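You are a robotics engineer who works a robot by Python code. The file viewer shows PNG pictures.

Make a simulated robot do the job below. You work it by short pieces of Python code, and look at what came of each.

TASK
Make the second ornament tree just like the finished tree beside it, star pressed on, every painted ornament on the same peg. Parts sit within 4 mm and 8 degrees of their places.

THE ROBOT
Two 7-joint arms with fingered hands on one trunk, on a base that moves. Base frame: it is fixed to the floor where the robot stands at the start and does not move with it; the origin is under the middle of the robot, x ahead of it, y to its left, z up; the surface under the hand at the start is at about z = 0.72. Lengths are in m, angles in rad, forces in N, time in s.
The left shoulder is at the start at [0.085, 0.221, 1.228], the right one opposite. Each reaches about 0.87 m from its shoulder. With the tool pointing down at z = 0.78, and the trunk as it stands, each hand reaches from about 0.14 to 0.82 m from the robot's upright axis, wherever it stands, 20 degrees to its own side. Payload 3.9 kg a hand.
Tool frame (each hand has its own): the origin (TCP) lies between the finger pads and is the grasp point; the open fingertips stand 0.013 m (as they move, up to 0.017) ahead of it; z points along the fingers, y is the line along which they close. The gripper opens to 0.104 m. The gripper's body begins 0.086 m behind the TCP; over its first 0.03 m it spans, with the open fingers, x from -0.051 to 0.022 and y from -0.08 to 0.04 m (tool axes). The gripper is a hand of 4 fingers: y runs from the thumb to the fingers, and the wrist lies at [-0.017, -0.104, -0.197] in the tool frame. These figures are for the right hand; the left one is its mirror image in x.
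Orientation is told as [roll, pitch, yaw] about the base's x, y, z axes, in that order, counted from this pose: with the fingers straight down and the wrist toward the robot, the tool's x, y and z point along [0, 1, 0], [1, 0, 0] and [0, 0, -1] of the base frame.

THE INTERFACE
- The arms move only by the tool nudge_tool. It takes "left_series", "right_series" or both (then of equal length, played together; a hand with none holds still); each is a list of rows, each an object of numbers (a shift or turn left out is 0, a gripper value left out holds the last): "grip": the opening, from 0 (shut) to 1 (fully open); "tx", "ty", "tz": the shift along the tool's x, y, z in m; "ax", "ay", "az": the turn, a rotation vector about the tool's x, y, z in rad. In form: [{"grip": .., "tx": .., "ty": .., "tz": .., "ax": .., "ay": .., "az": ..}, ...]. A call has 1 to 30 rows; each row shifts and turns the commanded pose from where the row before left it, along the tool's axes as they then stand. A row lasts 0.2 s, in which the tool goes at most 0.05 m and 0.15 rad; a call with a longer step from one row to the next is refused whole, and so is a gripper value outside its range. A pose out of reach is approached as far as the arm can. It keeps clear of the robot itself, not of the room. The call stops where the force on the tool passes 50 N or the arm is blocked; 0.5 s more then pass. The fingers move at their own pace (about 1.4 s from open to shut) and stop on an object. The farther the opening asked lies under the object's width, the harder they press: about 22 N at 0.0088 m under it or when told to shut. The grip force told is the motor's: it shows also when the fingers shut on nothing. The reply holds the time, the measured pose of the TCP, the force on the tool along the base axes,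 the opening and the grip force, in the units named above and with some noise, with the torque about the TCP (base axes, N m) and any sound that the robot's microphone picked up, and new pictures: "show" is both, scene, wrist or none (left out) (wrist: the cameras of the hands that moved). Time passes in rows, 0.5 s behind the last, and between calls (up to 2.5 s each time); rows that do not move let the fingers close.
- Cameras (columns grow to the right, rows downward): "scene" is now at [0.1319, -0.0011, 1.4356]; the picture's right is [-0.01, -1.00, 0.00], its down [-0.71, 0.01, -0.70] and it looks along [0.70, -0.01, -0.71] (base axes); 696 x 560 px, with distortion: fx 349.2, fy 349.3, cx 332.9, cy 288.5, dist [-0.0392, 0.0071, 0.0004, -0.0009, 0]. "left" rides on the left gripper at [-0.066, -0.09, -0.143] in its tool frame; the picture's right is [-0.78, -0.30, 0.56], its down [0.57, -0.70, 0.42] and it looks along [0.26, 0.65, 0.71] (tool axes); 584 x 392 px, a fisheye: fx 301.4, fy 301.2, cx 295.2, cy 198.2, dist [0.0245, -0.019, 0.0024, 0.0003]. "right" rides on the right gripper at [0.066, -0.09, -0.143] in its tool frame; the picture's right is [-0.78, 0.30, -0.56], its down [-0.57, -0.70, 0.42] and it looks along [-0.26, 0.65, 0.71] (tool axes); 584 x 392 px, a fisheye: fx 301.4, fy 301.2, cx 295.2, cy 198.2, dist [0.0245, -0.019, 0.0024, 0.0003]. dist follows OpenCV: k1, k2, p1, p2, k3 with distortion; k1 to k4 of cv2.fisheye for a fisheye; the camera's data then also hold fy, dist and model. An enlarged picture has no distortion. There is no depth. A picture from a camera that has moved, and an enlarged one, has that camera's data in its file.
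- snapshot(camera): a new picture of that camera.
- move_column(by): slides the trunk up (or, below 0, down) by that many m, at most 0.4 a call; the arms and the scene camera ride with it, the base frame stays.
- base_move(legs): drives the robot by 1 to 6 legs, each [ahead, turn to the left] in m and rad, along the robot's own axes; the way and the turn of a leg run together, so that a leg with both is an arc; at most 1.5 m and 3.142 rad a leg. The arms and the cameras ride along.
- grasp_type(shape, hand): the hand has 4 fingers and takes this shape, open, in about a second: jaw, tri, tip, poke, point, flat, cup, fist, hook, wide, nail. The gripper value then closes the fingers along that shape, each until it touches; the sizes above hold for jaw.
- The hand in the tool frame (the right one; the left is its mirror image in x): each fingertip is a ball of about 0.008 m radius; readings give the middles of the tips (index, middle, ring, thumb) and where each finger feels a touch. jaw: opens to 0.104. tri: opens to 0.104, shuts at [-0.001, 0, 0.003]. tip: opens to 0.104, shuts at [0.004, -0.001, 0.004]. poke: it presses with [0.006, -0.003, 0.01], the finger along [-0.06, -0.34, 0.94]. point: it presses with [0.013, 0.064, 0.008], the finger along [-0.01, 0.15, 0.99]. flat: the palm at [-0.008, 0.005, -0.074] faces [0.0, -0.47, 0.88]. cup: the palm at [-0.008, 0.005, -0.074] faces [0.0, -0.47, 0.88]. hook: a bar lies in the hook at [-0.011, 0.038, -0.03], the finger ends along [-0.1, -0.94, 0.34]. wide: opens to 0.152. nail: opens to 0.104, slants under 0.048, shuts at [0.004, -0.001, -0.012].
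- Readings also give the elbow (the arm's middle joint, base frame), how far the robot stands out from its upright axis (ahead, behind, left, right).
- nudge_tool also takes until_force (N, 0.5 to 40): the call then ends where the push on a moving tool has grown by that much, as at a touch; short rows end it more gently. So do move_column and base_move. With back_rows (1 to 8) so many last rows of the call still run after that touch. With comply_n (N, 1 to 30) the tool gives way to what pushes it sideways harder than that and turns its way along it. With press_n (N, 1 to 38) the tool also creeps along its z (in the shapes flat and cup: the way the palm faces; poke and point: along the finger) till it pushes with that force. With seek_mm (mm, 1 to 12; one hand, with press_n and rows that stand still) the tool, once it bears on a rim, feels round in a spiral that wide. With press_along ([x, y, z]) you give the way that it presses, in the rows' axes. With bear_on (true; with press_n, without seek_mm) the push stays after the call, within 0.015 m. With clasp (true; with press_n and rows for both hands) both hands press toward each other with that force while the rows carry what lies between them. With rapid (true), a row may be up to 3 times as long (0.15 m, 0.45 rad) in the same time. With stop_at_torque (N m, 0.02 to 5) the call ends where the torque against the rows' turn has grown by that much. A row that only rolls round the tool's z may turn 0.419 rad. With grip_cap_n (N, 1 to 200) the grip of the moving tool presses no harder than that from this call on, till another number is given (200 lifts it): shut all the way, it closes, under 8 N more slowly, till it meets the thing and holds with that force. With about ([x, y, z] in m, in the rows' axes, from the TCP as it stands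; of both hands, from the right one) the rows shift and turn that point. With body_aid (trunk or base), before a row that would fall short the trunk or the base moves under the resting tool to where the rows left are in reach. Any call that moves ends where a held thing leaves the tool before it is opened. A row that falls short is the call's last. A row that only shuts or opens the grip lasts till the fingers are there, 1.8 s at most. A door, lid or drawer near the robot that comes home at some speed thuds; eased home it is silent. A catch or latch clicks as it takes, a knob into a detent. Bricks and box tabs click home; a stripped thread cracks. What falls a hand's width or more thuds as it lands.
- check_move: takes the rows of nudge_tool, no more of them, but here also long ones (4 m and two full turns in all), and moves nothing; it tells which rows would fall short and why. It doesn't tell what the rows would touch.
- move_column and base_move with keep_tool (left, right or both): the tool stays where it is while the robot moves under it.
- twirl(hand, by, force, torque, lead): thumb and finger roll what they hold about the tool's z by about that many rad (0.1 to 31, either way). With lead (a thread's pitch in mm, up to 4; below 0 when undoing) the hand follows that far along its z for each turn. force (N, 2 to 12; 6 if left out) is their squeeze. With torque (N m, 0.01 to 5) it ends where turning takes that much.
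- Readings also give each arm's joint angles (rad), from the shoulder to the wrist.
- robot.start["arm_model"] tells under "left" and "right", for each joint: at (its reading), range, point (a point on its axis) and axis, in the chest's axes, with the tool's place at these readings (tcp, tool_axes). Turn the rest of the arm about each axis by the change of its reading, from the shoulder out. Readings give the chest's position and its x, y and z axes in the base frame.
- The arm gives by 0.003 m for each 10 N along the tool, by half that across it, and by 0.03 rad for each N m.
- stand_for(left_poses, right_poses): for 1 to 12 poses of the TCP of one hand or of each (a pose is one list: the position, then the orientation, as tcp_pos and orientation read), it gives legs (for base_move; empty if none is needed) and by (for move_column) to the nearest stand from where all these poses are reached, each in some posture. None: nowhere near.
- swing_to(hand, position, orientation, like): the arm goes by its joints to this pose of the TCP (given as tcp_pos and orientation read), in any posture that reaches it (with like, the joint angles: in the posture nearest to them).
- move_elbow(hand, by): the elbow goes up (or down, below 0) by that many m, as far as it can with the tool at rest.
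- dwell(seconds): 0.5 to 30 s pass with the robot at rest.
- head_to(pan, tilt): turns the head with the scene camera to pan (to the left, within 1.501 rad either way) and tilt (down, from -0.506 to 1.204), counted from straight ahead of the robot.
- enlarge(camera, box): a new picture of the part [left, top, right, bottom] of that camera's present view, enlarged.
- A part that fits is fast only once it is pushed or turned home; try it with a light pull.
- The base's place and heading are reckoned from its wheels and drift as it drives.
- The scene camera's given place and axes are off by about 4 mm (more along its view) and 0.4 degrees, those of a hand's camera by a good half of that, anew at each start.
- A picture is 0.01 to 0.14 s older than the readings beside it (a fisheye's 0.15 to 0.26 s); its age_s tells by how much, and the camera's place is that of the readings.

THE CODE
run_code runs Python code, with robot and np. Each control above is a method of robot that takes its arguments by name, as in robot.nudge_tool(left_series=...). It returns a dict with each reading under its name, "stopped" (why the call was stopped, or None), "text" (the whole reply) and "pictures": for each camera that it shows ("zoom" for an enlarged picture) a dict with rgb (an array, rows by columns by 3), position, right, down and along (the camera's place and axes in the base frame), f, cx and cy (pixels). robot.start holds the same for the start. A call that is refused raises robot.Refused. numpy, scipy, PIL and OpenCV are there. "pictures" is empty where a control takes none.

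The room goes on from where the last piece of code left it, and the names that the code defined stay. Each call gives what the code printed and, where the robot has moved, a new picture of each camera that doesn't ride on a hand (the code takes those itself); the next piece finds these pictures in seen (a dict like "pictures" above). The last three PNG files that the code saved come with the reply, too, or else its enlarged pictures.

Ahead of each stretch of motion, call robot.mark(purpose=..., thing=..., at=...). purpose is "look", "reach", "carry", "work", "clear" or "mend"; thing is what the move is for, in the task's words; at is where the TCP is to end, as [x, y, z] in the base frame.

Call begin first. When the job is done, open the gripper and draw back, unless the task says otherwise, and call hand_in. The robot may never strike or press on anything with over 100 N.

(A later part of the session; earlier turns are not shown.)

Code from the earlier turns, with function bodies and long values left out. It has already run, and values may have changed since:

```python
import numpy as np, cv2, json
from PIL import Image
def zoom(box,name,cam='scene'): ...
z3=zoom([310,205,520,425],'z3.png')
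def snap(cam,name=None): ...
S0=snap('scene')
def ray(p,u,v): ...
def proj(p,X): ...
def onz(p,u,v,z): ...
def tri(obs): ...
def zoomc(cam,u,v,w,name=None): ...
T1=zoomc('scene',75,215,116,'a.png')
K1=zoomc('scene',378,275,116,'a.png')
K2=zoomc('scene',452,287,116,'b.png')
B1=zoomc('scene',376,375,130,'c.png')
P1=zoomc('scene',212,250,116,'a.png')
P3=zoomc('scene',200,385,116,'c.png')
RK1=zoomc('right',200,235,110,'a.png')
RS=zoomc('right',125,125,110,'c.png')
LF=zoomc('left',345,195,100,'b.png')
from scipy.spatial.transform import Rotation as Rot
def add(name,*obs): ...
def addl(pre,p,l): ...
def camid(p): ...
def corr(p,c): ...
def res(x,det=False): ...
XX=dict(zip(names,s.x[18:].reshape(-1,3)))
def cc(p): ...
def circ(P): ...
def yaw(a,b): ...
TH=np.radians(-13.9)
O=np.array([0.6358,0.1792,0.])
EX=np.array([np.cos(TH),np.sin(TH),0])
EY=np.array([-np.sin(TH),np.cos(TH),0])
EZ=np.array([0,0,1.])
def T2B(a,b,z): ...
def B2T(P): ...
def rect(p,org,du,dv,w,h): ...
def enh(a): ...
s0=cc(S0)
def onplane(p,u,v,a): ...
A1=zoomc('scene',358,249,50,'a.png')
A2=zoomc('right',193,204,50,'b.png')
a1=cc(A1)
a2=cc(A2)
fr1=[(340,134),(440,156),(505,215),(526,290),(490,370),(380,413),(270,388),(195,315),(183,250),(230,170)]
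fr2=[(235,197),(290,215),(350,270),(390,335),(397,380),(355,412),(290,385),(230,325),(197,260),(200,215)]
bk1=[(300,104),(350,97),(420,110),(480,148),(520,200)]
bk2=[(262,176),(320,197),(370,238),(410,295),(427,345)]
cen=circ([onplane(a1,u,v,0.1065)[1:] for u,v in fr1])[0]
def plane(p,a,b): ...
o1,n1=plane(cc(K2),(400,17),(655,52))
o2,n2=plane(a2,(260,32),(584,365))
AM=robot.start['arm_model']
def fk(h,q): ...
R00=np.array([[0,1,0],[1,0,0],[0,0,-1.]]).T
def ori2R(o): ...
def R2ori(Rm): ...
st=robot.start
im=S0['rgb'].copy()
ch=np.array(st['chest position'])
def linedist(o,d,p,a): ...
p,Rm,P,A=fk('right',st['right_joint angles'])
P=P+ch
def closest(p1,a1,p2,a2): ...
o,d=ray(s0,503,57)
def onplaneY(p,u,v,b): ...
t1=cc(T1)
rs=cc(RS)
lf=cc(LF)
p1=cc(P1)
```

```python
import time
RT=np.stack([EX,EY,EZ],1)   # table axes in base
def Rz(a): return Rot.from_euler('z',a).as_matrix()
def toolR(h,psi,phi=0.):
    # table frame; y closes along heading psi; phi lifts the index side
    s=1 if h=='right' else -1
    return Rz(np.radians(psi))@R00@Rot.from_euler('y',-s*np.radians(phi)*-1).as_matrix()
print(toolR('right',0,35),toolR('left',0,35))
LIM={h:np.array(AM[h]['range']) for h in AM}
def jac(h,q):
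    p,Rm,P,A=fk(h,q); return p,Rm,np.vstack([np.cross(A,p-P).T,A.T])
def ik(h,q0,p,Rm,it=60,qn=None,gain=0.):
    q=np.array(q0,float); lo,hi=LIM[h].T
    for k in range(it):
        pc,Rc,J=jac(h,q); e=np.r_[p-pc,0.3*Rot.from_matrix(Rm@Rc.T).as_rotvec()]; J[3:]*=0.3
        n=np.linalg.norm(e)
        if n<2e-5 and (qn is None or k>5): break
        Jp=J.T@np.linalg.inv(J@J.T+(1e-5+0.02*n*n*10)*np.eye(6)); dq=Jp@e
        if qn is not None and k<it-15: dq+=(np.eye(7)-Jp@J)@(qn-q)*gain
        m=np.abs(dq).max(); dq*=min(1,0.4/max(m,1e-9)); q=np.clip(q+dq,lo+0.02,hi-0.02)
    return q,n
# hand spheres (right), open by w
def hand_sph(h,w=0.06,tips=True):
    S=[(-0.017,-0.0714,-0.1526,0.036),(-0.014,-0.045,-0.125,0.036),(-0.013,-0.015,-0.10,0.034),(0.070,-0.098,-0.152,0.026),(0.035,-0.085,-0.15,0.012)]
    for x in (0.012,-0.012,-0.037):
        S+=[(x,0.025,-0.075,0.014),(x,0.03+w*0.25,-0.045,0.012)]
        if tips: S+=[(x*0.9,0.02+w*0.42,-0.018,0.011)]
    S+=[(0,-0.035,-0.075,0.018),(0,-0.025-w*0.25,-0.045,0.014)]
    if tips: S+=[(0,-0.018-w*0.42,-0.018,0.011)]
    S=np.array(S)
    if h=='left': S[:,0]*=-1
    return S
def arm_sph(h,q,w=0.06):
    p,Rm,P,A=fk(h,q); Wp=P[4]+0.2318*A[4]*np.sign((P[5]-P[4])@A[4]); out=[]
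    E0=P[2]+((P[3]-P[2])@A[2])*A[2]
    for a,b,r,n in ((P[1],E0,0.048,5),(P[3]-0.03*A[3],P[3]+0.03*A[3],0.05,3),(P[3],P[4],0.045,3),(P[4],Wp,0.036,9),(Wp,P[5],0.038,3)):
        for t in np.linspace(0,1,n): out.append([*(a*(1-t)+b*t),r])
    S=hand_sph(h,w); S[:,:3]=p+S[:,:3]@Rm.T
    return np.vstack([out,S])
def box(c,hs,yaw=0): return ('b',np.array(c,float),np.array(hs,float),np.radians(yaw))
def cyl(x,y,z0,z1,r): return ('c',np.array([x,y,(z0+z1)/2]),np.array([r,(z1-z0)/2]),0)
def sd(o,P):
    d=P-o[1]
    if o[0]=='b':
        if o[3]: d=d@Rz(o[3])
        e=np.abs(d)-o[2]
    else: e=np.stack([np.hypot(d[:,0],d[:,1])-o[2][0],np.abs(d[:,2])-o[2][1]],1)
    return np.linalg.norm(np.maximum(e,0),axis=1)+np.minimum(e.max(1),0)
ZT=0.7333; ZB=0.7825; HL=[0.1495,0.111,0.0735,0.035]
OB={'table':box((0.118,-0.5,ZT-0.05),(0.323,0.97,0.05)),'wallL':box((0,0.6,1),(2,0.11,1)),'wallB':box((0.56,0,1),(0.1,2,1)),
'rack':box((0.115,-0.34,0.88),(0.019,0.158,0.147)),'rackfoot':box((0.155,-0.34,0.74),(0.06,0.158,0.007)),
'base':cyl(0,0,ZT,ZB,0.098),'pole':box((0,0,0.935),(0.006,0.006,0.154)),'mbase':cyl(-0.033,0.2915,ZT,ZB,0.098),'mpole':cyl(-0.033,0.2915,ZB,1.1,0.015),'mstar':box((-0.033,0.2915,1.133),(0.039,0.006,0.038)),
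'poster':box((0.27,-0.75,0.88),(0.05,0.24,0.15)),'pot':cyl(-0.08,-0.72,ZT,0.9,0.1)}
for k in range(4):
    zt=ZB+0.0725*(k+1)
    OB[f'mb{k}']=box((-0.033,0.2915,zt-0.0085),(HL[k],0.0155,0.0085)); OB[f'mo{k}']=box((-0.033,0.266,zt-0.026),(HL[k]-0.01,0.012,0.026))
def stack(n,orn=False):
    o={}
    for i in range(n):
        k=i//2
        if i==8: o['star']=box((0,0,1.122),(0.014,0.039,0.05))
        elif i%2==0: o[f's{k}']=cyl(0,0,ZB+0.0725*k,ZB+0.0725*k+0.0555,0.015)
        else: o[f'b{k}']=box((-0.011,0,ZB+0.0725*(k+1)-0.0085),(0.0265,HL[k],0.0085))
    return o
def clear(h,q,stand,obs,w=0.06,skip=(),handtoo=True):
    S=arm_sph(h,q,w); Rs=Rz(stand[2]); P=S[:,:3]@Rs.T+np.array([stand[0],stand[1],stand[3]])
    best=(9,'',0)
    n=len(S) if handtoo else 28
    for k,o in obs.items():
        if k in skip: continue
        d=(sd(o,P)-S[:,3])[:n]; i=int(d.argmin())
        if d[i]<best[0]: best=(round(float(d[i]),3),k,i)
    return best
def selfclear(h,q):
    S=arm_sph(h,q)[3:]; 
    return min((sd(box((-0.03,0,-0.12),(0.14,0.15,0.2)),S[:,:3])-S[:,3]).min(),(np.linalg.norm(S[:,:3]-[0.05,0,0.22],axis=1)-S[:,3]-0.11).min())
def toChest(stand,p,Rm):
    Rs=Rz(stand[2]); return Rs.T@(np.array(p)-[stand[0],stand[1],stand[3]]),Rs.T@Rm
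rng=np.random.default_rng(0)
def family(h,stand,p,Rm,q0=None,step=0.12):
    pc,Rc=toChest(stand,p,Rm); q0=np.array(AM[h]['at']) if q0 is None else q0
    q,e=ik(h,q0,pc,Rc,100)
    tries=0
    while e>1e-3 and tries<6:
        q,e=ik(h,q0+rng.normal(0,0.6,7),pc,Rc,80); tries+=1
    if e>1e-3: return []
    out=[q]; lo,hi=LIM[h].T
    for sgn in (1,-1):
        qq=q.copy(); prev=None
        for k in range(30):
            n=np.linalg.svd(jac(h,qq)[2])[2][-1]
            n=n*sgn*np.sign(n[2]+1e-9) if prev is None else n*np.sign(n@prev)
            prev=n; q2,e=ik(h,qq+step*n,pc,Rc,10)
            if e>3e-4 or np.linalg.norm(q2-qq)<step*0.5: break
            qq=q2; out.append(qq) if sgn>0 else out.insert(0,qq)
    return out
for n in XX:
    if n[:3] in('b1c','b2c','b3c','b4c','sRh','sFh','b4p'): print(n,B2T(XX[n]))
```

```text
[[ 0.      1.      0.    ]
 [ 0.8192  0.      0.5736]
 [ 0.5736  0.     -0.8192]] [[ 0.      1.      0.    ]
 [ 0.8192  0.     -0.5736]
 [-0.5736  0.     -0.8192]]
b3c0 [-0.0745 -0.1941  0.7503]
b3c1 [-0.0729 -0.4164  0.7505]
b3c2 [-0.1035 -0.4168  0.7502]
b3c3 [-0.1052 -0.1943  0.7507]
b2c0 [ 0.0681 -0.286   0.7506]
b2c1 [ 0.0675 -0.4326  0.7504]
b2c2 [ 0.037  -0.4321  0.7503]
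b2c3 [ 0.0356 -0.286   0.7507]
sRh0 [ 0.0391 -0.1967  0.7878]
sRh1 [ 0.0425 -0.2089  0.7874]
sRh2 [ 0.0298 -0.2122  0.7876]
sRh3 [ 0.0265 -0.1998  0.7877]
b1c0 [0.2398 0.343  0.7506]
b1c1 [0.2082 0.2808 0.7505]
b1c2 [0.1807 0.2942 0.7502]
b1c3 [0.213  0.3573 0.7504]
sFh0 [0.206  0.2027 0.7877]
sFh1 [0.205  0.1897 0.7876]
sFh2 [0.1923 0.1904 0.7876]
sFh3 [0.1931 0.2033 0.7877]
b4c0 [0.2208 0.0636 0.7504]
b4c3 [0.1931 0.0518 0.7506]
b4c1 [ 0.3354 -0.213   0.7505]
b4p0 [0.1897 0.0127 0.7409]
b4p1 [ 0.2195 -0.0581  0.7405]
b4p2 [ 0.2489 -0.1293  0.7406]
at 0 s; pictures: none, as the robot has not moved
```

```python
def holeyaw(p,cs,z):
    Q=np.array([B2T(onz(cc(p),u,v,z)) for u,v in cs]); d=np.roll(Q,-1,0)-Q
    a=np.arctan2(d[:,1],d[:,0]); return Q.mean(0),np.degrees(np.angle(np.exp(4j*a).mean())/4),np.linalg.norm(d,axis=1)
print('sNL',holeyaw(P3,[(163,202),(191,215),(166,245),(137,232)],0.7877))
print('sNR',holeyaw(P3,[(508,271),(526,296),(491,319),(474,293)],0.7877))
print('sR',holeyaw(B1,[(140,44),(169,44),(170,68),(140,69)],0.7877))
print('sF',holeyaw(P1,[(350,340),(374,346),(360,363),(336,357)],0.7877))
def u(a): return np.array([np.cos(np.radians(a)),np.sin(np.radians(a)),0])
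def brpose(h,c,psi,d,z,phi=0):
    Rm=toolR(h,psi,phi); s=1 if h=='right' else -1
    return np.array([c[0],c[1],z])-s*d*u(psi+90),Rm
def best(h,stand,p,Rm,obs,skip=(),w=0.06):
    F=family(h,stand,p,Rm)
    if not F: return None
    sc=[(clear(h,q,stand,obs,w,skip=skip+('table',)),round(float(selfclear(h,q)),3),q) for q in F]
    ok=[x for x in sc if x[1]>0] or sc
    b=max(ok,key=lambda x:x[0][0]); return b[0],b[1],sum(x[0][0]>0.015 for x in ok),len(ok),np.round(b[2],2)
cB4=(0.2643,-0.0807); cB3=(-0.089,-0.3054); cB2=(0.052,-0.359); cB1=(0.2104,0.3188)
t=time.time()
for stand in ([-0.42,-0.05,0,1.28],[-0.38,0.0,0,1.28],[-0.38,-0.1,0,1.28]):
    print('stand',stand)
    for h in ('left','right'):
        print(h,'b4',best(h,stand,*brpose(h,cB4,22.5,0.058,0.75),{**OB,**stack(1)}))
    for ps in (0,20,40,60): print('left sF',ps,best('left',stand,(0.199,0.1965,0.775),toolR('left',ps,0),{**OB,**stack(6)}))
    for ps in (63,-27): print('left b1',ps,best('left',stand,(*cB1,0.75),toolR('left',ps,0),{**OB,**stack(7)}))
print(time.time()-t)
```

```text
sNL (array([-0.1536,  0.1225,  0.7877]), np.float64(-10.49225245994644), array([0.0128, 0.0129, 0.013 , 0.0131]))
sNR (array([-0.1528, -0.0056,  0.7877]), np.float64(-36.98117404354371), array([0.0126, 0.0133, 0.0126, 0.013 ]))
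sR (array([ 0.0343, -0.2044,  0.7877]), np.float64(13.486024136991832), array([0.0126, 0.0129, 0.0129, 0.0134]))
sF (array([0.1993, 0.1966, 0.7877]), np.float64(-5.1727671219911375), array([0.0132, 0.0127, 0.0131, 0.0127]))
stand [-0.42, -0.05, 0, 1.28]
left b4 ((0.001, 'pole', 14), 0.138, 0, 35, array([ 1.2 ,  0.11, -2.11,  0.8 ,  0.9 , -0.81,  2.02]))
right b4 ((-0.007, 'rack', 15), 0.089, 0, 37, array([ 0.92, -0.11,  0.18,  0.28,  0.07, -0.51, -0.27]))
left sF 0 ((0.028, 'mo1', 22), 0.041, 6, 39, array([ 0.23,  0.13, -0.13,  1.32,  0.04, -0.89,  0.21]))
left sF 20 ((0.008, 'mo2', 10), 0.092, 0, 34, array([ 0.28,  0.35, -0.48,  1.31, -0.08, -0.98,  0.97]))
left sF 40 ((0.019, 'mstar', 10), 0.179, 1, 34, array([ 1.49,  0.56, -2.54,  1.42,  0.82, -0.7 ,  2.61]))
left sF 60 ((0.026, 'b1', 20), 0.17, 3, 41, array([ 1.51,  0.43, -2.54,  1.33,  1.25, -0.81,  2.64]))
left b1 63 ((0.028, 'mb0', 24), 0.054, 10, 52, array([ 0.51,  0.03,  0.2 ,  0.77, -0.69, -1.02,  1.35]))
left b1 -27 ((-0.01, 'mb1', 26), 0.2, 0, 51, array([ 1.07,  0.86, -1.85,  0.85,  2.81, -0.31, -1.12]))
stand [-0.38, 0.0, 0, 1.28]
left b4 ((0.021, 'pole', 15), 0.135, 9, 31, array([ 1.28,  0.04, -2.19,  0.91,  0.93, -0.88,  2.17]))
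right b4 ((0.022, 'rack', 16), 0.053, 6, 60, array([ 0.84, -0.38,  1.02,  0.81, -0.34, -0.75, -0.81]))
left sF 0 ((0.009, 'mo1', 10), 0.014, 0, 33, array([ 0.1 ,  0.09, -0.25,  1.48, -0.08, -0.93,  0.34]))
left sF 20 ((0.006, 'mo1', 10), 0.027, 0, 31, array([ 0.14,  0.15, -0.39,  1.42, -0.3 , -1.04,  0.9 ]))
left sF 40 ((0.007, 'mstar', 10), 0.175, 0, 30, array([ 1.53,  0.51, -2.52,  1.57,  0.8 , -0.82,  2.73]))
left sF 60 ((0.03, 'b1', 20), 0.167, 2, 33, array([ 1.56,  0.39, -2.5 ,  1.48,  1.2 , -0.9 ,  2.78]))
left b1 63 ((0.028, 'mb0', 24), 0.004, 3, 38, array([ 0.36, -0.14,  0.24,  1.02, -0.84, -1.08,  1.31]))
left b1 -27 ((-0.01, 'mb1', 26), 0.209, 0, 61, array([ 0.75,  1.02, -1.57,  1.08, -0.42,  0.18,  1.83]))
stand [-0.38, -0.1, 0, 1.28]
left b4 ((0.027, 'pole', 14), 0.159, 11, 30, array([ 1.39,  0.27, -2.38,  1.21,  0.82, -0.75,  2.4 ]))
right b4 ((-0.001, 'rack', 15), 0.039, 0, 48, array([ 0.73, -0.38,  0.51,  0.66, -0.35, -0.64, -0.33]))
left sF 0 ((0.028, 'mo1', 22), 0.08, 7, 41, array([ 0.09,  0.32, -0.2 ,  1.49,  0.19, -0.89,  0.24]))
left sF 20 ((0.009, 'b1', 18), 0.122, 0, 34, array([ 0.14,  0.49, -0.46,  1.48, -0.02, -0.96,  0.95]))
left sF 40 ((0.015, 'mstar', 10), 0.192, 0, 33, array([ 1.46,  0.75, -2.53,  1.57,  0.59, -0.73,  2.69]))
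left sF 60 ((0.03, 'b1', 20), 0.182, 5, 35, array([ 1.51,  0.62, -2.55,  1.52,  1.01, -0.82,  2.76]))
left b1 63 ((0.028, 'mb0', 24), 0.068, 5, 53, array([ 0.33,  0.19,  0.01,  1.  , -0.45, -1.08,  1.31]))
left b1 -27 ((-0.01, 'mb1', 26), 0.211, 0, 51, array([ 0.99,  1.01, -1.76,  0.94,  2.84, -0.34, -1.26]))
3.1410233974456787
at 0 s; pictures: none, as the robot has not moved
```

```python
import itertools
def best2(h,stand,p,Rm,obs,w=0.06,n=21):
    F=family(h,stand,p,Rm,step=0.2)
    if not F: return (-1,0,None)
    Rs=Rz(stand[2]); sc=[]
    for q in F:
        S=arm_sph(h,q,w)[:28]; P=S[:,:3]@Rs.T+np.array([stand[0],stand[1],stand[3]])
        c=min((sd(o,P)-S[:,3]).min() for k,o in obs.items() if k not in('pot','poster','table','rackfoot'))
        if q[3]<0.35: c=min(c,0.0)
        sc.append(min(c,selfclear(h,q)))
    sc=np.array(sc); i=sc.argmax()
    return (round(float(sc[i]),3),int((sc>0.025).sum()),F[i])
cST=(0.2425,0.1335)
opts={'b4':[('L',lambda:('left',*brpose('left',cB4,22.5,0.058,0.75),1)),('R',lambda:('right',*brpose('right',cB4,22.5,0.058,0.75),1))],
'sF':[(f'L{ps},{ph}',lambda ps=ps,ph=ph:('left',(0.199,0.1965,0.775),toolR('left',ps,ph),n)) for ps,ph,n in ((40,0,6),(70,0,6),(85,30,6),(60,33,0))],
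'b1':[(f'L{ps},{ph}',lambda ps=ps,ph=ph:('left',(*cB1,0.75),toolR('left',ps,ph),7)) for ps,ph in ((63,0),(63,-15))],
'star':[(f'{h}{ps},{ph}',lambda ps=ps,ph=ph,h=h:(h,(*cST,0.795),toolR(h,ps,ph),8)) for h,ps,ph in (('left',81,0),('left',81,25),('left',-99,-25))]}
t=time.time()
for stand in itertools.product((-0.33,-0.39),(-0.16,-0.08,0.0),(0,),(1.28,1.36)):
    line=[]
    for k,v in opts.items():
        r=[]
        for nm,f in v:
            h,p,Rm,n=f(); b=best2(h,stand,p,Rm,{**OB,**stack(n)}); r.append(f'{nm}:{b[0]*1000:.0f}/{b[1]}')
        line.append(k+' '+' '.join(r))
    print(stand,' | '.join(line))
print(time.time()-t)
```

```text
(-0.33, -0.16, 0, 1.28) b4 L:43/6 R:-20/0 | sF L40,0:61/4 L70,0:65/7 L85,30:40/5 L60,33:13/0 | b1 L63,0:28/1 L63,-15:41/3 | star left81,0:76/5 left81,25:-6/0 left-99,-25:29/3
(-0.33, -0.16, 0, 1.36) b4 L:38/4 R:-46/0 | sF L40,0:61/6 L70,0:69/12 L85,30:40/7 L60,33:13/0 | b1 L63,0:28/4 L63,-15:56/15 | star left81,0:71/11 left81,25:-6/0 left-99,-25:29/16
(-0.33, -0.08, 0, 1.28) b4 L:43/6 R:-7/0 | sF L40,0:39/2 L70,0:59/4 L85,30:39/3 L60,33:13/0 | b1 L63,0:28/1 L63,-15:20/0 | star left81,0:81/4 left81,25:-10/0 left-99,-25:29/1
(-0.33, -0.08, 0, 1.36) b4 L:36/5 R:0/0 | sF L40,0:36/3 L70,0:68/6 L85,30:40/3 L60,33:13/0 | b1 L63,0:28/6 L63,-15:47/12 | star left81,0:74/7 left81,25:-9/0 left-99,-25:29/18
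(-0.33, 0.0, 0, 1.28) b4 L:43/4 R:1/0 | sF L40,0:24/0 L70,0:62/2 L85,30:9/0 L60,33:13/0 | b1 L63,0:-9/0 L63,-15:19/0 | star left81,0:78/3 left81,25:-20/0 left-99,-25:29/5
(-0.33, 0.0, 0, 1.36) b4 L:22/0 R:22/0 | sF L40,0:20/0 L70,0:59/2 L85,30:17/0 L60,33:13/0 | b1 L63,0:9/0 L63,-15:54/10 | star left81,0:71/4 left81,25:-10/0 left-99,-25:21/0
(-0.39, -0.16, 0, 1.28) b4 L:19/0 R:-25/0 | sF L40,0:61/7 L70,0:69/11 L85,30:40/6 L60,33:13/0 | b1 L63,0:28/2 L63,-15:54/8 | star left81,0:49/10 left81,25:-4/0 left-99,-25:29/9
(-0.39, -0.16, 0, 1.36) b4 L:35/5 R:-1000/0 | sF L40,0:61/13 L70,0:69/18 L85,30:40/9 L60,33:13/0 | b1 L63,0:0/0 L63,-15:-1000/0 | star left81,0:28/2 left81,25:-14/0 left-99,-25:-1000/0
(-0.39, -0.08, 0, 1.28) b4 L:22/0 R:3/0 | sF L40,0:47/3 L70,0:67/6 L85,30:39/2 L60,33:13/0 | b1 L63,0:28/4 L63,-15:35/4 | star left81,0:54/6 left81,25:-4/0 left-99,-25:29/10
(-0.39, -0.08, 0, 1.36) b4 L:-29/0 R:-1000/0 | sF L40,0:47/5 L70,0:69/11 L85,30:40/4 L60,33:13/0 | b1 L63,0:28/12 L63,-15:-1000/0 | star left81,0:-1000/0 left81,25:-8/0 left-99,-25:29/4
(-0.39, 0.0, 0, 1.28) b4 L:14/0 R:20/0 | sF L40,0:12/0 L70,0:53/3 L85,30:18/0 L60,33:13/0 | b1 L63,0:14/0 L63,-15:38/7 | star left81,0:50/4 left81,25:-6/0 left-99,-25:29/16
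(-0.39, 0.0, 0, 1.36) b4 L:-1000/0 R:-1000/0 | sF L40,0:25/1 L70,0:52/8 L85,30:27/1 L60,33:13/0 | b1 L63,0:28/13 L63,-15:-1000/0 | star left81,0:-1000/0 left81,25:-8/0 left-99,-25:29/7
13.66608476638794
at 0 s; pictures: none, as the robot has not moved
```

```python
def best3(h,stand,p,Rm,obs,w=0.06):
    F=family(h,stand,p,Rm,step=0.25)
    if not F: return (-1,0,None)
    Rs=Rz(stand[2]); sc=[]; lo,hi=LIM[h].T
    for q in F:
        S=arm_sph(h,q,w)[:25]; P=S[:,:3]@Rs.T+np.array([stand[0],stand[1],stand[3]])
        c=min((sd(o,P)-S[:,3]).min() for k,o in obs.items() if k not in('pot','poster','table','rackfoot'))
        m=min((q-lo).min(),(hi-q).min())
        sc.append(min(c,selfclear(h,q),m*0.25))
    sc=np.array(sc); i=sc.argmax()
    return (round(float(sc[i]),3),int((sc>0.02).sum()),F[i])
tasks={'b4pk':('left',*brpose('left',cB4,22.5,0.058,0.75),1),'b4top':('left',*brpose('left',(0,0),0,0.058,1.115),1),
'sFpk':('left',(0.199,0.1965,0.775),toolR('left',70,0),6),'sFtop':('left',(0,0,1.15),toolR('left',75,0),6),
'b1pk':('left',(*cB1,0.75),toolR('left',63,0),7),'b1top':('left',(0,0,1.115),toolR('left',90,0),7),
'stpk':('left',(*cST,0.795),toolR('left',81,0),8),'sttop':('left',(0,0,1.17),toolR('left',0,0),8),
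'b3pk':('right',*brpose('right',cB3,180,0.045,0.75),3),'b3top':('right',*brpose('right',(0,0),0,0.045,1.115),3)}
t=time.time()
for st3 in itertools.product((-0.36,-0.42),(-0.24,-0.16),(0,0.2)):
    line=[]
    for k,(h,p,Rm,n) in tasks.items():
        r=[(best3(h,(*st3,z),p,Rm,{**OB,**stack(n)})[:2],z) for z in ((1.2,1.28,1.36) if 'pk' in k else (1.3,1.39,1.48))]
        b=max(r); line.append(f'{k} {b[0][0]*1000:.0f}/{b[0][1]}@{b[1]}')
    print(st3,' | '.join(line))
print(time.time()-t)
```

```text
(-0.36, -0.24, 0) b4pk 27/3@1.2 | b4top 17/0@1.48 | sFpk 38/9@1.28 | sFtop -108/0@1.39 | b1pk 28/3@1.28 | b1top -46/0@1.48 | stpk 50/9@1.28 | sttop -1000/0@1.48 | b3pk 43/13@1.36 | b3top 80/13@1.48
(-0.36, -0.24, 0.2) b4pk 31/6@1.36 | b4top 34/18@1.48 | sFpk 24/3@1.2 | sFtop 21/1@1.48 | b1pk 28/6@1.28 | b1top -68/0@1.48 | stpk 31/6@1.2 | sttop 6/0@1.48 | b3pk 43/15@1.36 | b3top 101/15@1.48
(-0.36, -0.16, 0) b4pk 37/4@1.2 | b4top 7/0@1.48 | sFpk 38/6@1.36 | sFtop -69/0@1.48 | b1pk 28/9@1.36 | b1top -99/0@1.48 | stpk 62/6@1.28 | sttop -1000/0@1.48 | b3pk 43/15@1.28 | b3top 81/14@1.48
(-0.36, -0.16, 0.2) b4pk 20/0@1.2 | b4top 30/5@1.48 | sFpk 32/2@1.28 | sFtop 19/0@1.3 | b1pk 28/3@1.28 | b1top -104/0@1.48 | stpk 46/5@1.2 | sttop -1000/0@1.48 | b3pk 43/17@1.36 | b3top 76/13@1.48
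(-0.42, -0.24, 0) b4pk 30/4@1.28 | b4top 45/20@1.48 | sFpk 22/1@1.2 | sFtop 29/4@1.48 | b1pk 28/2@1.2 | b1top 20/0@1.3 | stpk 24/4@1.2 | sttop 12/0@1.48 | b3pk 43/13@1.28 | b3top 129/14@1.39
(-0.42, -0.24, 0.2) b4pk 41/5@1.28 | b4top 71/17@1.48 | sFpk 7/0@1.2 | sFtop 54/5@1.48 | b1pk 28/11@1.2 | b1top 49/8@1.3 | stpk -6/0@1.2 | sttop 45/11@1.48 | b3pk 43/14@1.28 | b3top 129/15@1.48
(-0.42, -0.16, 0) b4pk 19/0@1.28 | b4top 41/17@1.48 | sFpk 29/2@1.2 | sFtop 27/4@1.3 | b1pk 28/4@1.28 | b1top -89/0@1.48 | stpk 40/7@1.2 | sttop 23/1@1.48 | b3pk 43/14@1.36 | b3top 129/15@1.48
(-0.42, -0.16, 0.2) b4pk 18/0@1.2 | b4top 69/16@1.48 | sFpk 20/0@1.2 | sFtop 68/8@1.3 | b1pk 28/3@1.2 | b1top -1000/0@1.48 | stpk 11/0@1.2 | sttop 50/15@1.48 | b3pk 43/16@1.36 | b3top 100/15@1.48
40.19245982170105
at 0 s; pictures: none, as the robot has not moved
```

```python
def discR(h,rho):
    # tool z along +ex; thumb leans rho degrees from straight up toward the robot's left
    a=np.radians(rho); y=-np.array([0,np.sin(a),np.cos(a)]); z=np.array([1.,0,0]); return np.stack([np.cross(y,z),y,z],1)
t=time.time()
for st3 in ((-0.52,-0.17,0),(-0.58,-0.17,0),(-0.64,-0.17,0)):
    print(st3)
    for h,rho in (('right',90),('right',45),('right',0),('left',-45),('left',-90),('left',0)):
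        line=[]
        for z in (1.1,1.22,1.34):
            r=[best3(h,(*st3,z),p,discR(h,rho),{k:v for k,v in {**OB,**stack(9)}.items()})[0] for p in ((0.10,-0.224,0.837),(0.10,-0.453,0.837),(0.10,-0.453,0.983),(-0.035,0.114,0.828),(-0.035,-0.114,0.828),(-0.035,0,1.045))]
            line.append(f'{z}: '+' '.join(f'{x*1000:.0f}' for x in r))
        print('  ',h,rho,' | '.join(line))
print(time.time()-t)
```

```text
(-0.52, -0.17, 0)
   right 90 1.1: -12 85 49 -1000 -11 -1000 | 1.22: -12 85 85 -1000 13 -1000 | 1.34: -1000 85 85 -1000 -1000 -1000
   right 45 1.1: -8 -57 16 -1000 67 51 | 1.22: -8 85 -36 -1000 63 53 | 1.34: -8 85 85 -1000 42 27
   right 0 1.1: 30 -43 -4 11 88 88 | 1.22: 30 -57 -39 -1000 88 39 | 1.34: 30 -42 -60 -1000 41 38
   left -45 1.1: 77 -1000 -1000 -83 68 5 | 1.22: 60 -1000 -1000 67 74 -112 | 1.34: -1000 -1000 -1000 67 70 53
   left -90 1.1: 49 -1000 -1000 47 30 59 | 1.22: -1000 -1000 -1000 46 33 7 | 1.34: -1000 -1000 -1000 46 34 43
   left 0 1.1: 57 -1000 42 -76 77 -1000 | 1.22: 57 -1000 -1000 -54 88 -1000 | 1.34: 57 -1000 -1000 -42 88 54
(-0.58, -0.17, 0)
   right 90 1.1: -12 85 45 -1000 22 -1000 | 1.22: -12 85 85 -1000 34 -1000 | 1.34: -1000 -1000 85 -1000 -1000 -1000
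   right 45 1.1: -1000 -30 35 -1000 67 70 | 1.22: -8 67 -9 -1000 54 64 | 1.34: -1000 -1000 85 -1000 -1000 34
   right 0 1.1: 30 -18 18 -1000 23 14 | 1.22: -1000 -25 -15 -1000 30 88 | 1.34: 30 -1 -27 -1000 40 88
   left -45 1.1: 80 -1000 -1000 -67 64 5 | 1.22: 56 -1000 -1000 67 75 -98 | 1.34: -1000 -1000 -1000 67 61 80
   left -90 1.1: 67 -1000 -1000 47 51 75 | 1.22: -1000 -1000 -1000 46 44 17 | 1.34: -1000 -1000 -1000 46 -1000 89
   left 0 1.1: 57 -1000 -1000 -67 88 -1000 | 1.22: 57 -1000 -1000 -62 88 42 | 1.34: 40 -1000 -1000 -50 88 88
(-0.64, -0.17, 0)
   right 90 1.1: -12 85 46 -1000 37 7 | 1.22: -1000 85 85 -1000 -1000 -1000 | 1.34: -1000 -1000 85 -1000 -1000 -1000
   right 45 1.1: -8 -0 34 -1000 67 87 | 1.22: -8 85 5 -1000 67 68 | 1.34: -1000 68 85 -1000 -1000 -1000
   right 0 1.1: 30 15 30 -1000 20 88 | 1.22: 30 14 20 -1000 88 88 | 1.34: 30 85 13 -1000 88 88
   left -45 1.1: 64 -1000 -1000 -84 87 12 | 1.22: -1000 -1000 -1000 67 87 -64 | 1.34: -1000 -1000 -1000 67 67 87
   left -90 1.1: -1000 -1000 -1000 46 66 74 | 1.22: -1000 -1000 -1000 46 67 8 | 1.34: -1000 -1000 -1000 46 -1000 89
   left 0 1.1: 57 -1000 -1000 -60 88 64 | 1.22: 57 -1000 -1000 -56 88 81 | 1.34: -1000 -1000 -1000 -40 88 88
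56.587120056152344
at 0 s; pictures: none, as the robot has not moved
```

```python
from scipy.spatial.transform import Slerp
FR={'O':O.copy(),'TH':TH}
def setframe(o,th):
    global O,TH,EX,EY,RT
    O=np.array(o,float); TH=th; EX=np.array([np.cos(TH),np.sin(TH),0]); EY=np.array([-np.sin(TH),np.cos(TH),0]); RT=np.stack([EX,EY,EZ],1)
def B2T(P): return (np.array(P,float)-O)@RT
def TB(p): return O+np.array(p,float)@RT.T
ST=dict(robot.start); LOG=[]
def upd(r):
    global ST
    ST={**ST,**{k:v for k,v in r.items() if k!='pictures'}}; LOG.append(ST); return r
def pose(h): return B2T(ST[h+'_tcp_pos']),RT.T@ori2R(ST[h+'_orientation'])
def stand_now():
    c=B2T(ST['chest position']); a=RT.T@np.array(ST['chest axes'][0]); return [c[0],c[1],np.arctan2(a[1],a[0]),c[2]]
CMD={h:pose(h) for h in ('left','right')}; GR={'left':1.0,'right':1.0}
def path(start,wps,v=0.04,w=0.13,blend=0.05,ease=2.5,n=None):
    """start,(p,R); wps list of (p,R[,blend]); returns list of (p,R,u) per row, u = waypoint parameter"""
    Ps=[np.array(start[0],float)]+[np.array(x[0],float) for x in wps]; Rs=[start[1]]+[x[1] for x in wps]
    sl=Slerp(np.arange(len(Ps)),Rot.from_matrix(np.array(Rs))); N=len(Ps)-1
    L=[max(np.linalg.norm(Ps[i+1]-Ps[i]),1e-6) for i in range(N)]
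    bl=[0]+[(x[2] if len(x)>2 else blend) for x in wps[:-1]]+[0]
    def lin(u): i=min(int(u),N-1); return Ps[i]+(u-i)*(Ps[i+1]-Ps[i])
    U=np.linspace(0,N,400*N+1); Q=np.array([lin(x) for x in U]); RR=sl(U)
    Rl=RR.as_matrix()
    for k in range(1,N):
        a=min(0.5,bl[k]/L[k-1]); b=min(0.5,bl[k]/L[k])
        if a<=0 or b<=0: continue
        m=np.where((U>k-a)&(U<k+b))[0]; t=np.where(U[m]<k,0.5*(U[m]-k+a)/a,0.5+0.5*(U[m]-k)/b)[:,None]
        Q[m]=(1-t)**2*lin(k-a)+2*t*(1-t)*Ps[k]+t**2*lin(k+b)
        r0=(sl(k).inv()*sl(k-a)).as_rotvec(); r1=(sl(k).inv()*sl(k+b)).as_rotvec()
        Rl[m]=(sl(k)*Rot.from_rotvec((1-t)**2*r0+t**2*r1)).as_matrix()
    RR=Rot.from_matrix(Rl)
    ds=np.maximum(np.linalg.norm(np.diff(Q,axis=0),axis=1)/v,(RR[:-1].inv()*RR[1:]).magnitude()/w); S=np.r_[0,np.cumsum(ds+1e-12)]
    if n is None: n=max(1,int(np.ceil(S[-1]+(ease if S[-1]>ease else S[-1]))))
    tt=np.arange(n)+0.5; e=max(min(ease,n/2),1e-6); sp=np.minimum(1,np.minimum(tt,n-tt)/e); s=np.cumsum(sp)/sp.sum()*S[-1]
    out=[]
    for x in s:
        j=np.interp(x,S,np.arange(len(S))); i=min(int(j),len(S)-2); f=j-i
        out.append((Q[i]*(1-f)+Q[i+1]*f,(RR[i]*Rot.from_rotvec(f*(RR[i].inv()*RR[i+1]).as_rotvec())).as_matrix(),U[i]*(1-f)+U[i+1]*f))
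    return out
def rows(start,pl,grip=None):
    p,Rm=start; out=[]
    for i,(p2,R2,*_) in enumerate(pl):
        t=Rm.T@(p2-p); a=Rot.from_matrix(Rm.T@R2).as_rotvec()
        r=dict(zip(('tx','ty','tz','ax','ay','az'),map(float,np.r_[t,a])))
        g=grip(i,len(pl),pl[i]) if callable(grip) else grip
        if g is not None: r['grip']=float(g)
        out.append(r); p,Rm=p2,R2
    return out
def sim(h,pl,obs,q0=None,stand=None,w=0.06,skip=(),verbose=True,every=1):
    q=np.array(ST[h+'_joint angles'] if q0 is None else q0); stand=stand_now() if stand is None else stand; lo,hi=LIM[h].T; worst=(9,); mm=9; em=0; sc=9
    for i,(p,Rm,*_) in enumerate(pl):
        q,e=ik(h,q,*toChest(stand,p,Rm),30); c=clear(h,q,stand,obs,w,skip=skip)
        worst=min(worst,(*c,i)); mm=min(mm,(q-lo).min(),(hi-q).min()); em=max(em,e); sc=min(sc,selfclear(h,q))
        if verbose==2 and i%every==0: print(i,p,np.round(q,2),c,round(e,4))
    if verbose: print('rows',len(pl),'worst',worst,'limit margin %.2f err %.4f self %.3f'%(mm,em,sc),'q',np.round(q,2))
    return q
cNL=np.array([-0.1536,0.1225]); 
def sppose(h,c,zc,psi,phi):
    Rm=toolR(h,psi,phi); return np.array([c[0],c[1],zc])-0.007*Rm[:,2],Rm
for psi in (-10.5,0,15):
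    print(psi)
    g=sppose('left',cNL,ZT+0.038,psi,35); pre=(g[0]+[0,0,0.05]-0.04*g[1][:,2],g[1])
    pl=path(CMD['left'],[pre,g]); q=sim('left',pl,OB,skip=('table',))
    top=sppose('left',(0,0),1.0885+0.012+0.038,psi+10.5,35)
    pl=path(g,[(np.array([-0.13,0.11,1.15]),top[1]),top]); q=sim('left',pl,OB,q,skip=('table','pole'))
    bot=sppose('left',(0,0),ZB+0.038,psi+10.5,35)
    pl=path(top,[bot]); q=sim('left',pl,OB,q,skip=('table','base'),w=0.03)
print(stand_now())
```

```text
-10.5
rows 15 worst (0.006, 'mo0', 24, 14) limit margin 0.13 err 0.0000 self 0.149 q [ 0.15  0.62  0.08  1.35  1.42 -1.32 -0.47]
rows 16 worst (0.01, 'mo0', 24, 0) limit margin 0.41 err 0.0000 self 0.150 q [ 0.73  0.79 -0.11  1.74  1.32 -1.45  0.58]
rows 11 worst (0.015, 'pole', 39, 2) limit margin 0.57 err 0.0000 self 0.141 q [ 0.4   0.56 -0.29  1.41  1.2  -0.97  0.09]
0
rows 15 worst (0.018, 'mo0', 24, 14) limit margin 0.13 err 0.0000 self 0.144 q [ 0.04  0.58  0.11  1.49  1.34 -1.19 -0.3 ]
rows 16 worst (0.021, 'mo0', 24, 0) limit margin 0.47 err 0.0000 self 0.145 q [ 0.67  0.8  -0.12  1.86  1.17 -1.41  0.79]
rows 11 worst (0.015, 'pole', 30, 3) limit margin 0.61 err 0.0000 self 0.142 q [ 0.31  0.57 -0.34  1.54  1.   -0.85  0.38]
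15
rows 15 worst (0.025, 'mo1', 34, 10) limit margin 0.12 err 0.0000 self 0.134 q [-0.1   0.53  0.12  1.67  1.16 -1.   -0.02]
rows 16 worst (0.03, 'mbase', 35, 0) limit margin 0.32 err 0.0000 self 0.134 q [ 0.61  0.78 -0.16  1.99  0.91 -1.43  1.1 ]
rows 11 worst (0.014, 'pole', 30, 3) limit margin 0.51 err 0.0000 self 0.140 q [ 0.22  0.56 -0.4   1.65  0.61 -0.76  0.86]
[np.float64(-0.5727506283281978), np.float64(-0.3268624446914247), np.float64(0.2426007660272118), np.float64(1.2223)]
at 0 s; pictures: none, as the robot has not moved
```

```python
cNR=np.array([-0.1528,-0.0056]); cR=np.array([0.0343,-0.2044]); cF=np.array([0.1993,0.1966])
OBS={**OB,'sNL':cyl(*cNL,ZT,0.788,0.015),'sR':cyl(*cR,ZT,0.788,0.015)}
for psi,pp in ((63,10),(53,0),(-27,10),(-17,20)):
    print(psi)
    g=sppose('left',cNR,ZT+0.038,psi,35); pre=(g[0]+[0,0,0.05]-0.04*g[1][:,2],g[1])
    pl=path(CMD['left'],[pre,g]); q=sim('left',pl,OBS,skip=('table',),w=0.055)
    top=sppose('left',(0,0),1.0885+0.012+0.038,pp,35)
    pl=path(g,[(np.array([-0.11,0.0,1.15]),top[1]),top]); q=sim('left',pl,OBS,q,skip=('table','pole'),w=0.03)
    bot=sppose('left',(0,0),ZB+0.038,pp,35)
    pl=path(top,[bot]); q=sim('left',pl,OBS,q,skip=('table','base','pole'),w=0.03)
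```

```text
63
rows 15 worst (0.036, 'base', 30, 14) limit margin 0.02 err 0.0080 self 0.077 q [-0.33  0.46 -0.5   1.94 -0.48 -0.85  1.89]
rows 15 worst (0.04, 'base', 30, 0) limit margin 0.10 err 0.0000 self 0.081 q [ 0.74  1.11 -0.37  1.87  1.4  -1.14  0.86]
rows 11 worst (0.109, 'mo2', 22, 8) limit margin 0.63 err 0.0000 self 0.184 q [ 0.43  0.83 -0.64  1.55  1.17 -0.63  0.53]
53
rows 15 worst (0.029, 'base', 30, 14) limit margin 0.03 err 0.0000 self 0.082 q [-0.36  0.4  -0.4   1.96 -0.27 -0.73  1.54]
rows 15 worst (0.035, 'base', 30, 0) limit margin 0.15 err 0.0000 self 0.087 q [ 0.8   1.07 -0.36  1.75  1.56 -1.2   0.61]
rows 11 worst (0.086, 'mo2', 22, 8) limit margin 0.75 err 0.0000 self 0.177 q [ 0.49  0.78 -0.57  1.43  1.42 -0.77  0.16]
-27
rows 15 worst (-0.013, 'base', 36, 13) limit margin 0.12 err 0.0000 self 0.143 q [ 0.15  0.58 -0.16  1.55  1.41 -1.32 -0.43]
rows 15 worst (-0.003, 'base', 36, 0) limit margin 0.29 err 0.0000 self 0.144 q [ 0.67  0.77 -0.11  1.85  1.16 -1.43  0.77]
rows 11 worst (0.109, 'mo2', 22, 8) limit margin 0.59 err 0.0000 self 0.138 q [ 0.31  0.55 -0.31  1.53  1.   -0.87  0.36]
-17
rows 15 worst (-0.007, 'base', 36, 13) limit margin 0.12 err 0.0000 self 0.142 q [ 0.05  0.57 -0.13  1.66  1.33 -1.2  -0.29]
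rows 15 worst (0.003, 'base', 36, 0) limit margin 0.20 err 0.0000 self 0.142 q [ 0.63  0.74 -0.12  1.95  0.97 -1.44  0.97]
rows 11 worst (0.121, 'sNL', 24, 10) limit margin 0.56 err 0.0000 self 0.135 q [ 0.24  0.54 -0.35  1.61  0.75 -0.81  0.65]
at 0 s; pictures: none, as the robot has not moved
```

```python
g=sppose('left',cNR,ZT+0.038,53,35); pre=(g[0]+[0,0,0.035]-0.035*g[1][:,2],g[1])
mid=(np.array([-0.155,0.05,1.05]),toolR('left',20,20),0.12)
pl=path(CMD['left'],[mid,pre]); q=sim('left',pl,OBS,skip=('table',),verbose=2,every=2)
print(robot.check_move(left_series=rows(CMD['left'],pl))['text'])
```

```text
0 [-0.1382  0.0917  1.2484] [ 0.75  1.17  0.02  2.13  1.22 -1.89  0.73] (0.169, 'mstar', 36) 0.0
2 [-0.143   0.0797  1.1912] [ 0.52  1.11  0.1   2.24  1.16 -1.79  0.8 ] (0.157, 'mstar', 36) 0.0
4 [-0.1491  0.0647  1.1198] [ 0.25  0.99  0.14  2.35  1.03 -1.65  0.84] (0.118, 'pole', 30) 0.0
6 [-0.1551  0.05    1.0483] [ 0.02  0.87  0.08  2.42  0.82 -1.47  0.91] (0.11, 'pole', 30) 0.0
8 [-0.161   0.0357  0.9768] [-0.18  0.74 -0.05  2.43  0.53 -1.27  1.02] (0.116, 'pole', 30) 0.0
10 [-0.1668  0.0216  0.9052] [-0.33  0.55 -0.21  2.35  0.16 -1.08  1.17] (0.109, 'sNL', 36) 0.0
12 [-0.1715  0.0103  0.8479] [-0.42  0.37 -0.29  2.22 -0.11 -0.91  1.3 ] (0.059, 'sNL', 36) 0.0
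rows 14 worst (0.054, 'sNL', 36, 13) limit margin 0.08 err 0.0000 self 0.075 q [-0.43  0.35 -0.3   2.2  -0.14 -0.88  1.32]
every row is in reach
left fingertips at the last pose, as now bent (base frame): [[0.523, 0.257, 0.846], [0.513, 0.272, 0.832], [0.499, 0.289, 0.821], [0.424, 0.191, 0.841]]
at 0 s; pictures: scene
```

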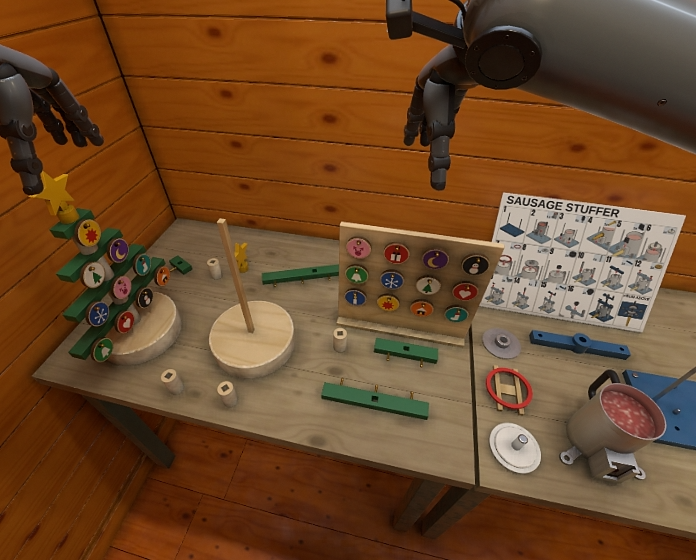

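```python
def mark(purpose,thing,p): robot.mark(purpose=purpose,thing=thing,at=[float(x) for x in TB(p)])
def show(r,hs):
    if r.get('stopped'): print('STOPPED:',r['stopped'])
    for h in hs:
        p,Rm=pose(h); e=np.degrees(Rot.from_matrix(Rm@CMD[h][1].T).as_rotvec())
        print(h,'p',p,'dp mm',np.round((p-CMD[h][0])*1000,1),'dR deg',np.round(e,2),'F',np.round(np.array(ST[h+'_wrist_force'])@RT,1),'w',ST[h+'_width'],'grip',ST[h+'_finger_force'],'q',ST[h+'_joint angles'])
    for l in r['text'].split('\n'):
        if any(k in l for k in ('sound','touch','felt','short','click','mean')): print('  >',l)
def go(h,pl,grip=None,hold=0,quiet=False,**kw):
    rs=rows(CMD[h],pl,grip)+[{} for _ in range(hold)]
    for x in rs:
        if not x: x['tx']=0.
    r=upd(robot.nudge_tool(**{h+'_series':rs},**kw))
    if r.get('stopped'): CMD[h]=pose(h)
    else: CMD[h]=(pl[-1][0].copy(),pl[-1][1].copy())
    for x in rs:
        if 'grip' in x: GR[h]=x['grip']
    if not quiet: show(r,[h])
    return r
def ramp(a,b,t0=0.,t1=1.): return lambda i,n,x: a+(b-a)*float(np.clip(((i+1)/n-t0)/(t1-t0),0,1))
mark('reach','first spacer',g[0])
r=upd(robot.grasp_type(shape='tri',hand='left')); print(r['text'])
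r=go('left',pl,grip=ramp(1,0.55,0,0.7)); print(r['text'])
La=snap('left','a.png')
```

```text
clock: 0.9
left_tcp_pos: [0.5246, 0.3027, 1.2556]
left_orientation: [0.002, -0.001, 0.002]
left_wrist_force: [1.1, -0.2, 0.0]
left_torque: [0.01, 0.01, 0.02]
left_width: 0.1037
left_finger_force: 0.0
left_shape: tri
left_fingertips: [[-0.0126, 0.059, 0.003], [0.0104, 0.0598, 0.004], [0.0296, -0.0072, -0.0488], [-0.0001, -0.0592, 0.0018]]
left_joint angles: [0.789, 1.178, -0.002, 2.101, 1.23, -1.895, 0.716]
left_elbow: [0.2373, 0.4672, 1.1909]
right_tcp_pos: [0.549, -0.1289, 1.2388]
right_orientation: [-0.002, 0.0, -0.001]
right_wrist_force: [0.3, 0.3, -0.3]
right_torque: [0.02, -0.02, -0.01]
right_width: 0.1038
right_finger_force: 0.0
right_shape: jaw
right_fingertips: [[0.0123, 0.0591, 0.0029], [-0.0111, 0.0598, 0.004], [-0.0349, 0.0592, 0.0005], [0.0002, -0.0596, 0.0014]]
right_joint angles: [1.499, 1.264, -0.92, 2.131, 1.365, -1.581, 1.196]
right_elbow: [0.2734, -0.4318, 1.3133]
trunk travel left (down, up): [-0.675, 0.265]
robot x, y, heading: [0.0026, -0.0022, -0.004]
stands out: [0.627, 0.235, 0.546, 0.497]
chest position: [0.0013, -0.0005, 1.2223]
chest axes: [[1.0, 0.0, -0.0001], [0.0, 1.0, 0.0], [0.0001, 0.0, 1.0]]
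head pan, tilt: [-0.014, 0.796]
left p [-0.1721  0.0084  0.8405] dp mm [-0.  -0.5 -0.2] dR deg [-0.03  0.15 -0.08] F [-0.5 -1.2 -0.4] w 0.0564 grip 0.1 q [-0.421, 0.41, -0.321, 2.201, -0.141, -0.888, 1.388]
clock: 4.1
left_tcp_pos: [0.4708, 0.2287, 0.8405]
left_orientation: [-0.609, 0.002, 0.681]
left_wrist_force: [-0.8, -1.0, -0.4]
left_torque: [0.01, -0.01, 0.02]
left_width: 0.0564
left_finger_force: 0.1
left_shape: tri
left_fingertips: [[-0.0099, 0.036, 0.0036], [0.0107, 0.0365, 0.0041], [0.0298, -0.0067, -0.0542], [0.0004, -0.037, 0.0029]]
left_joint angles: [-0.421, 0.41, -0.321, 2.201, -0.141, -0.888, 1.388]
left_elbow: [-0.0293, 0.3255, 0.9642]
right_tcp_pos: [0.5491, -0.1289, 1.2387]
right_orientation: [-0.002, 0.0, -0.001]
right_wrist_force: [0.4, -0.6, -0.2]
right_torque: [-0.04, 0.03, 0.0]
right_width: 0.1038
right_finger_force: 0.1
right_shape: jaw
right_fingertips: [[0.0123, 0.0591, 0.0029], [-0.0111, 0.0598, 0.004], [-0.0349, 0.0592, 0.0005], [0.0002, -0.0596, 0.0014]]
right_joint angles: [1.503, 1.262, -0.918, 2.126, 1.368, -1.585, 1.192]
right_elbow: [0.2759, -0.4269, 1.309]
left joints allow a turn about the tool's z of: [6.109, -1.396]
trunk travel left (down, up): [-0.675, 0.265]
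robot x, y, heading: [0.0026, -0.0022, -0.004]
stands out: [0.627, 0.235, 0.393, 0.496]
chest position: [-0.0002, -0.0002, 1.2199]
chest axes: [[1.0, 0.0, 0.0], [0.0, 1.0, 0.0001], [0.0, -0.0001, 1.0]]
head pan, tilt: [-0.014, 0.796]
at 4 s; pictures: scene, a.png
```

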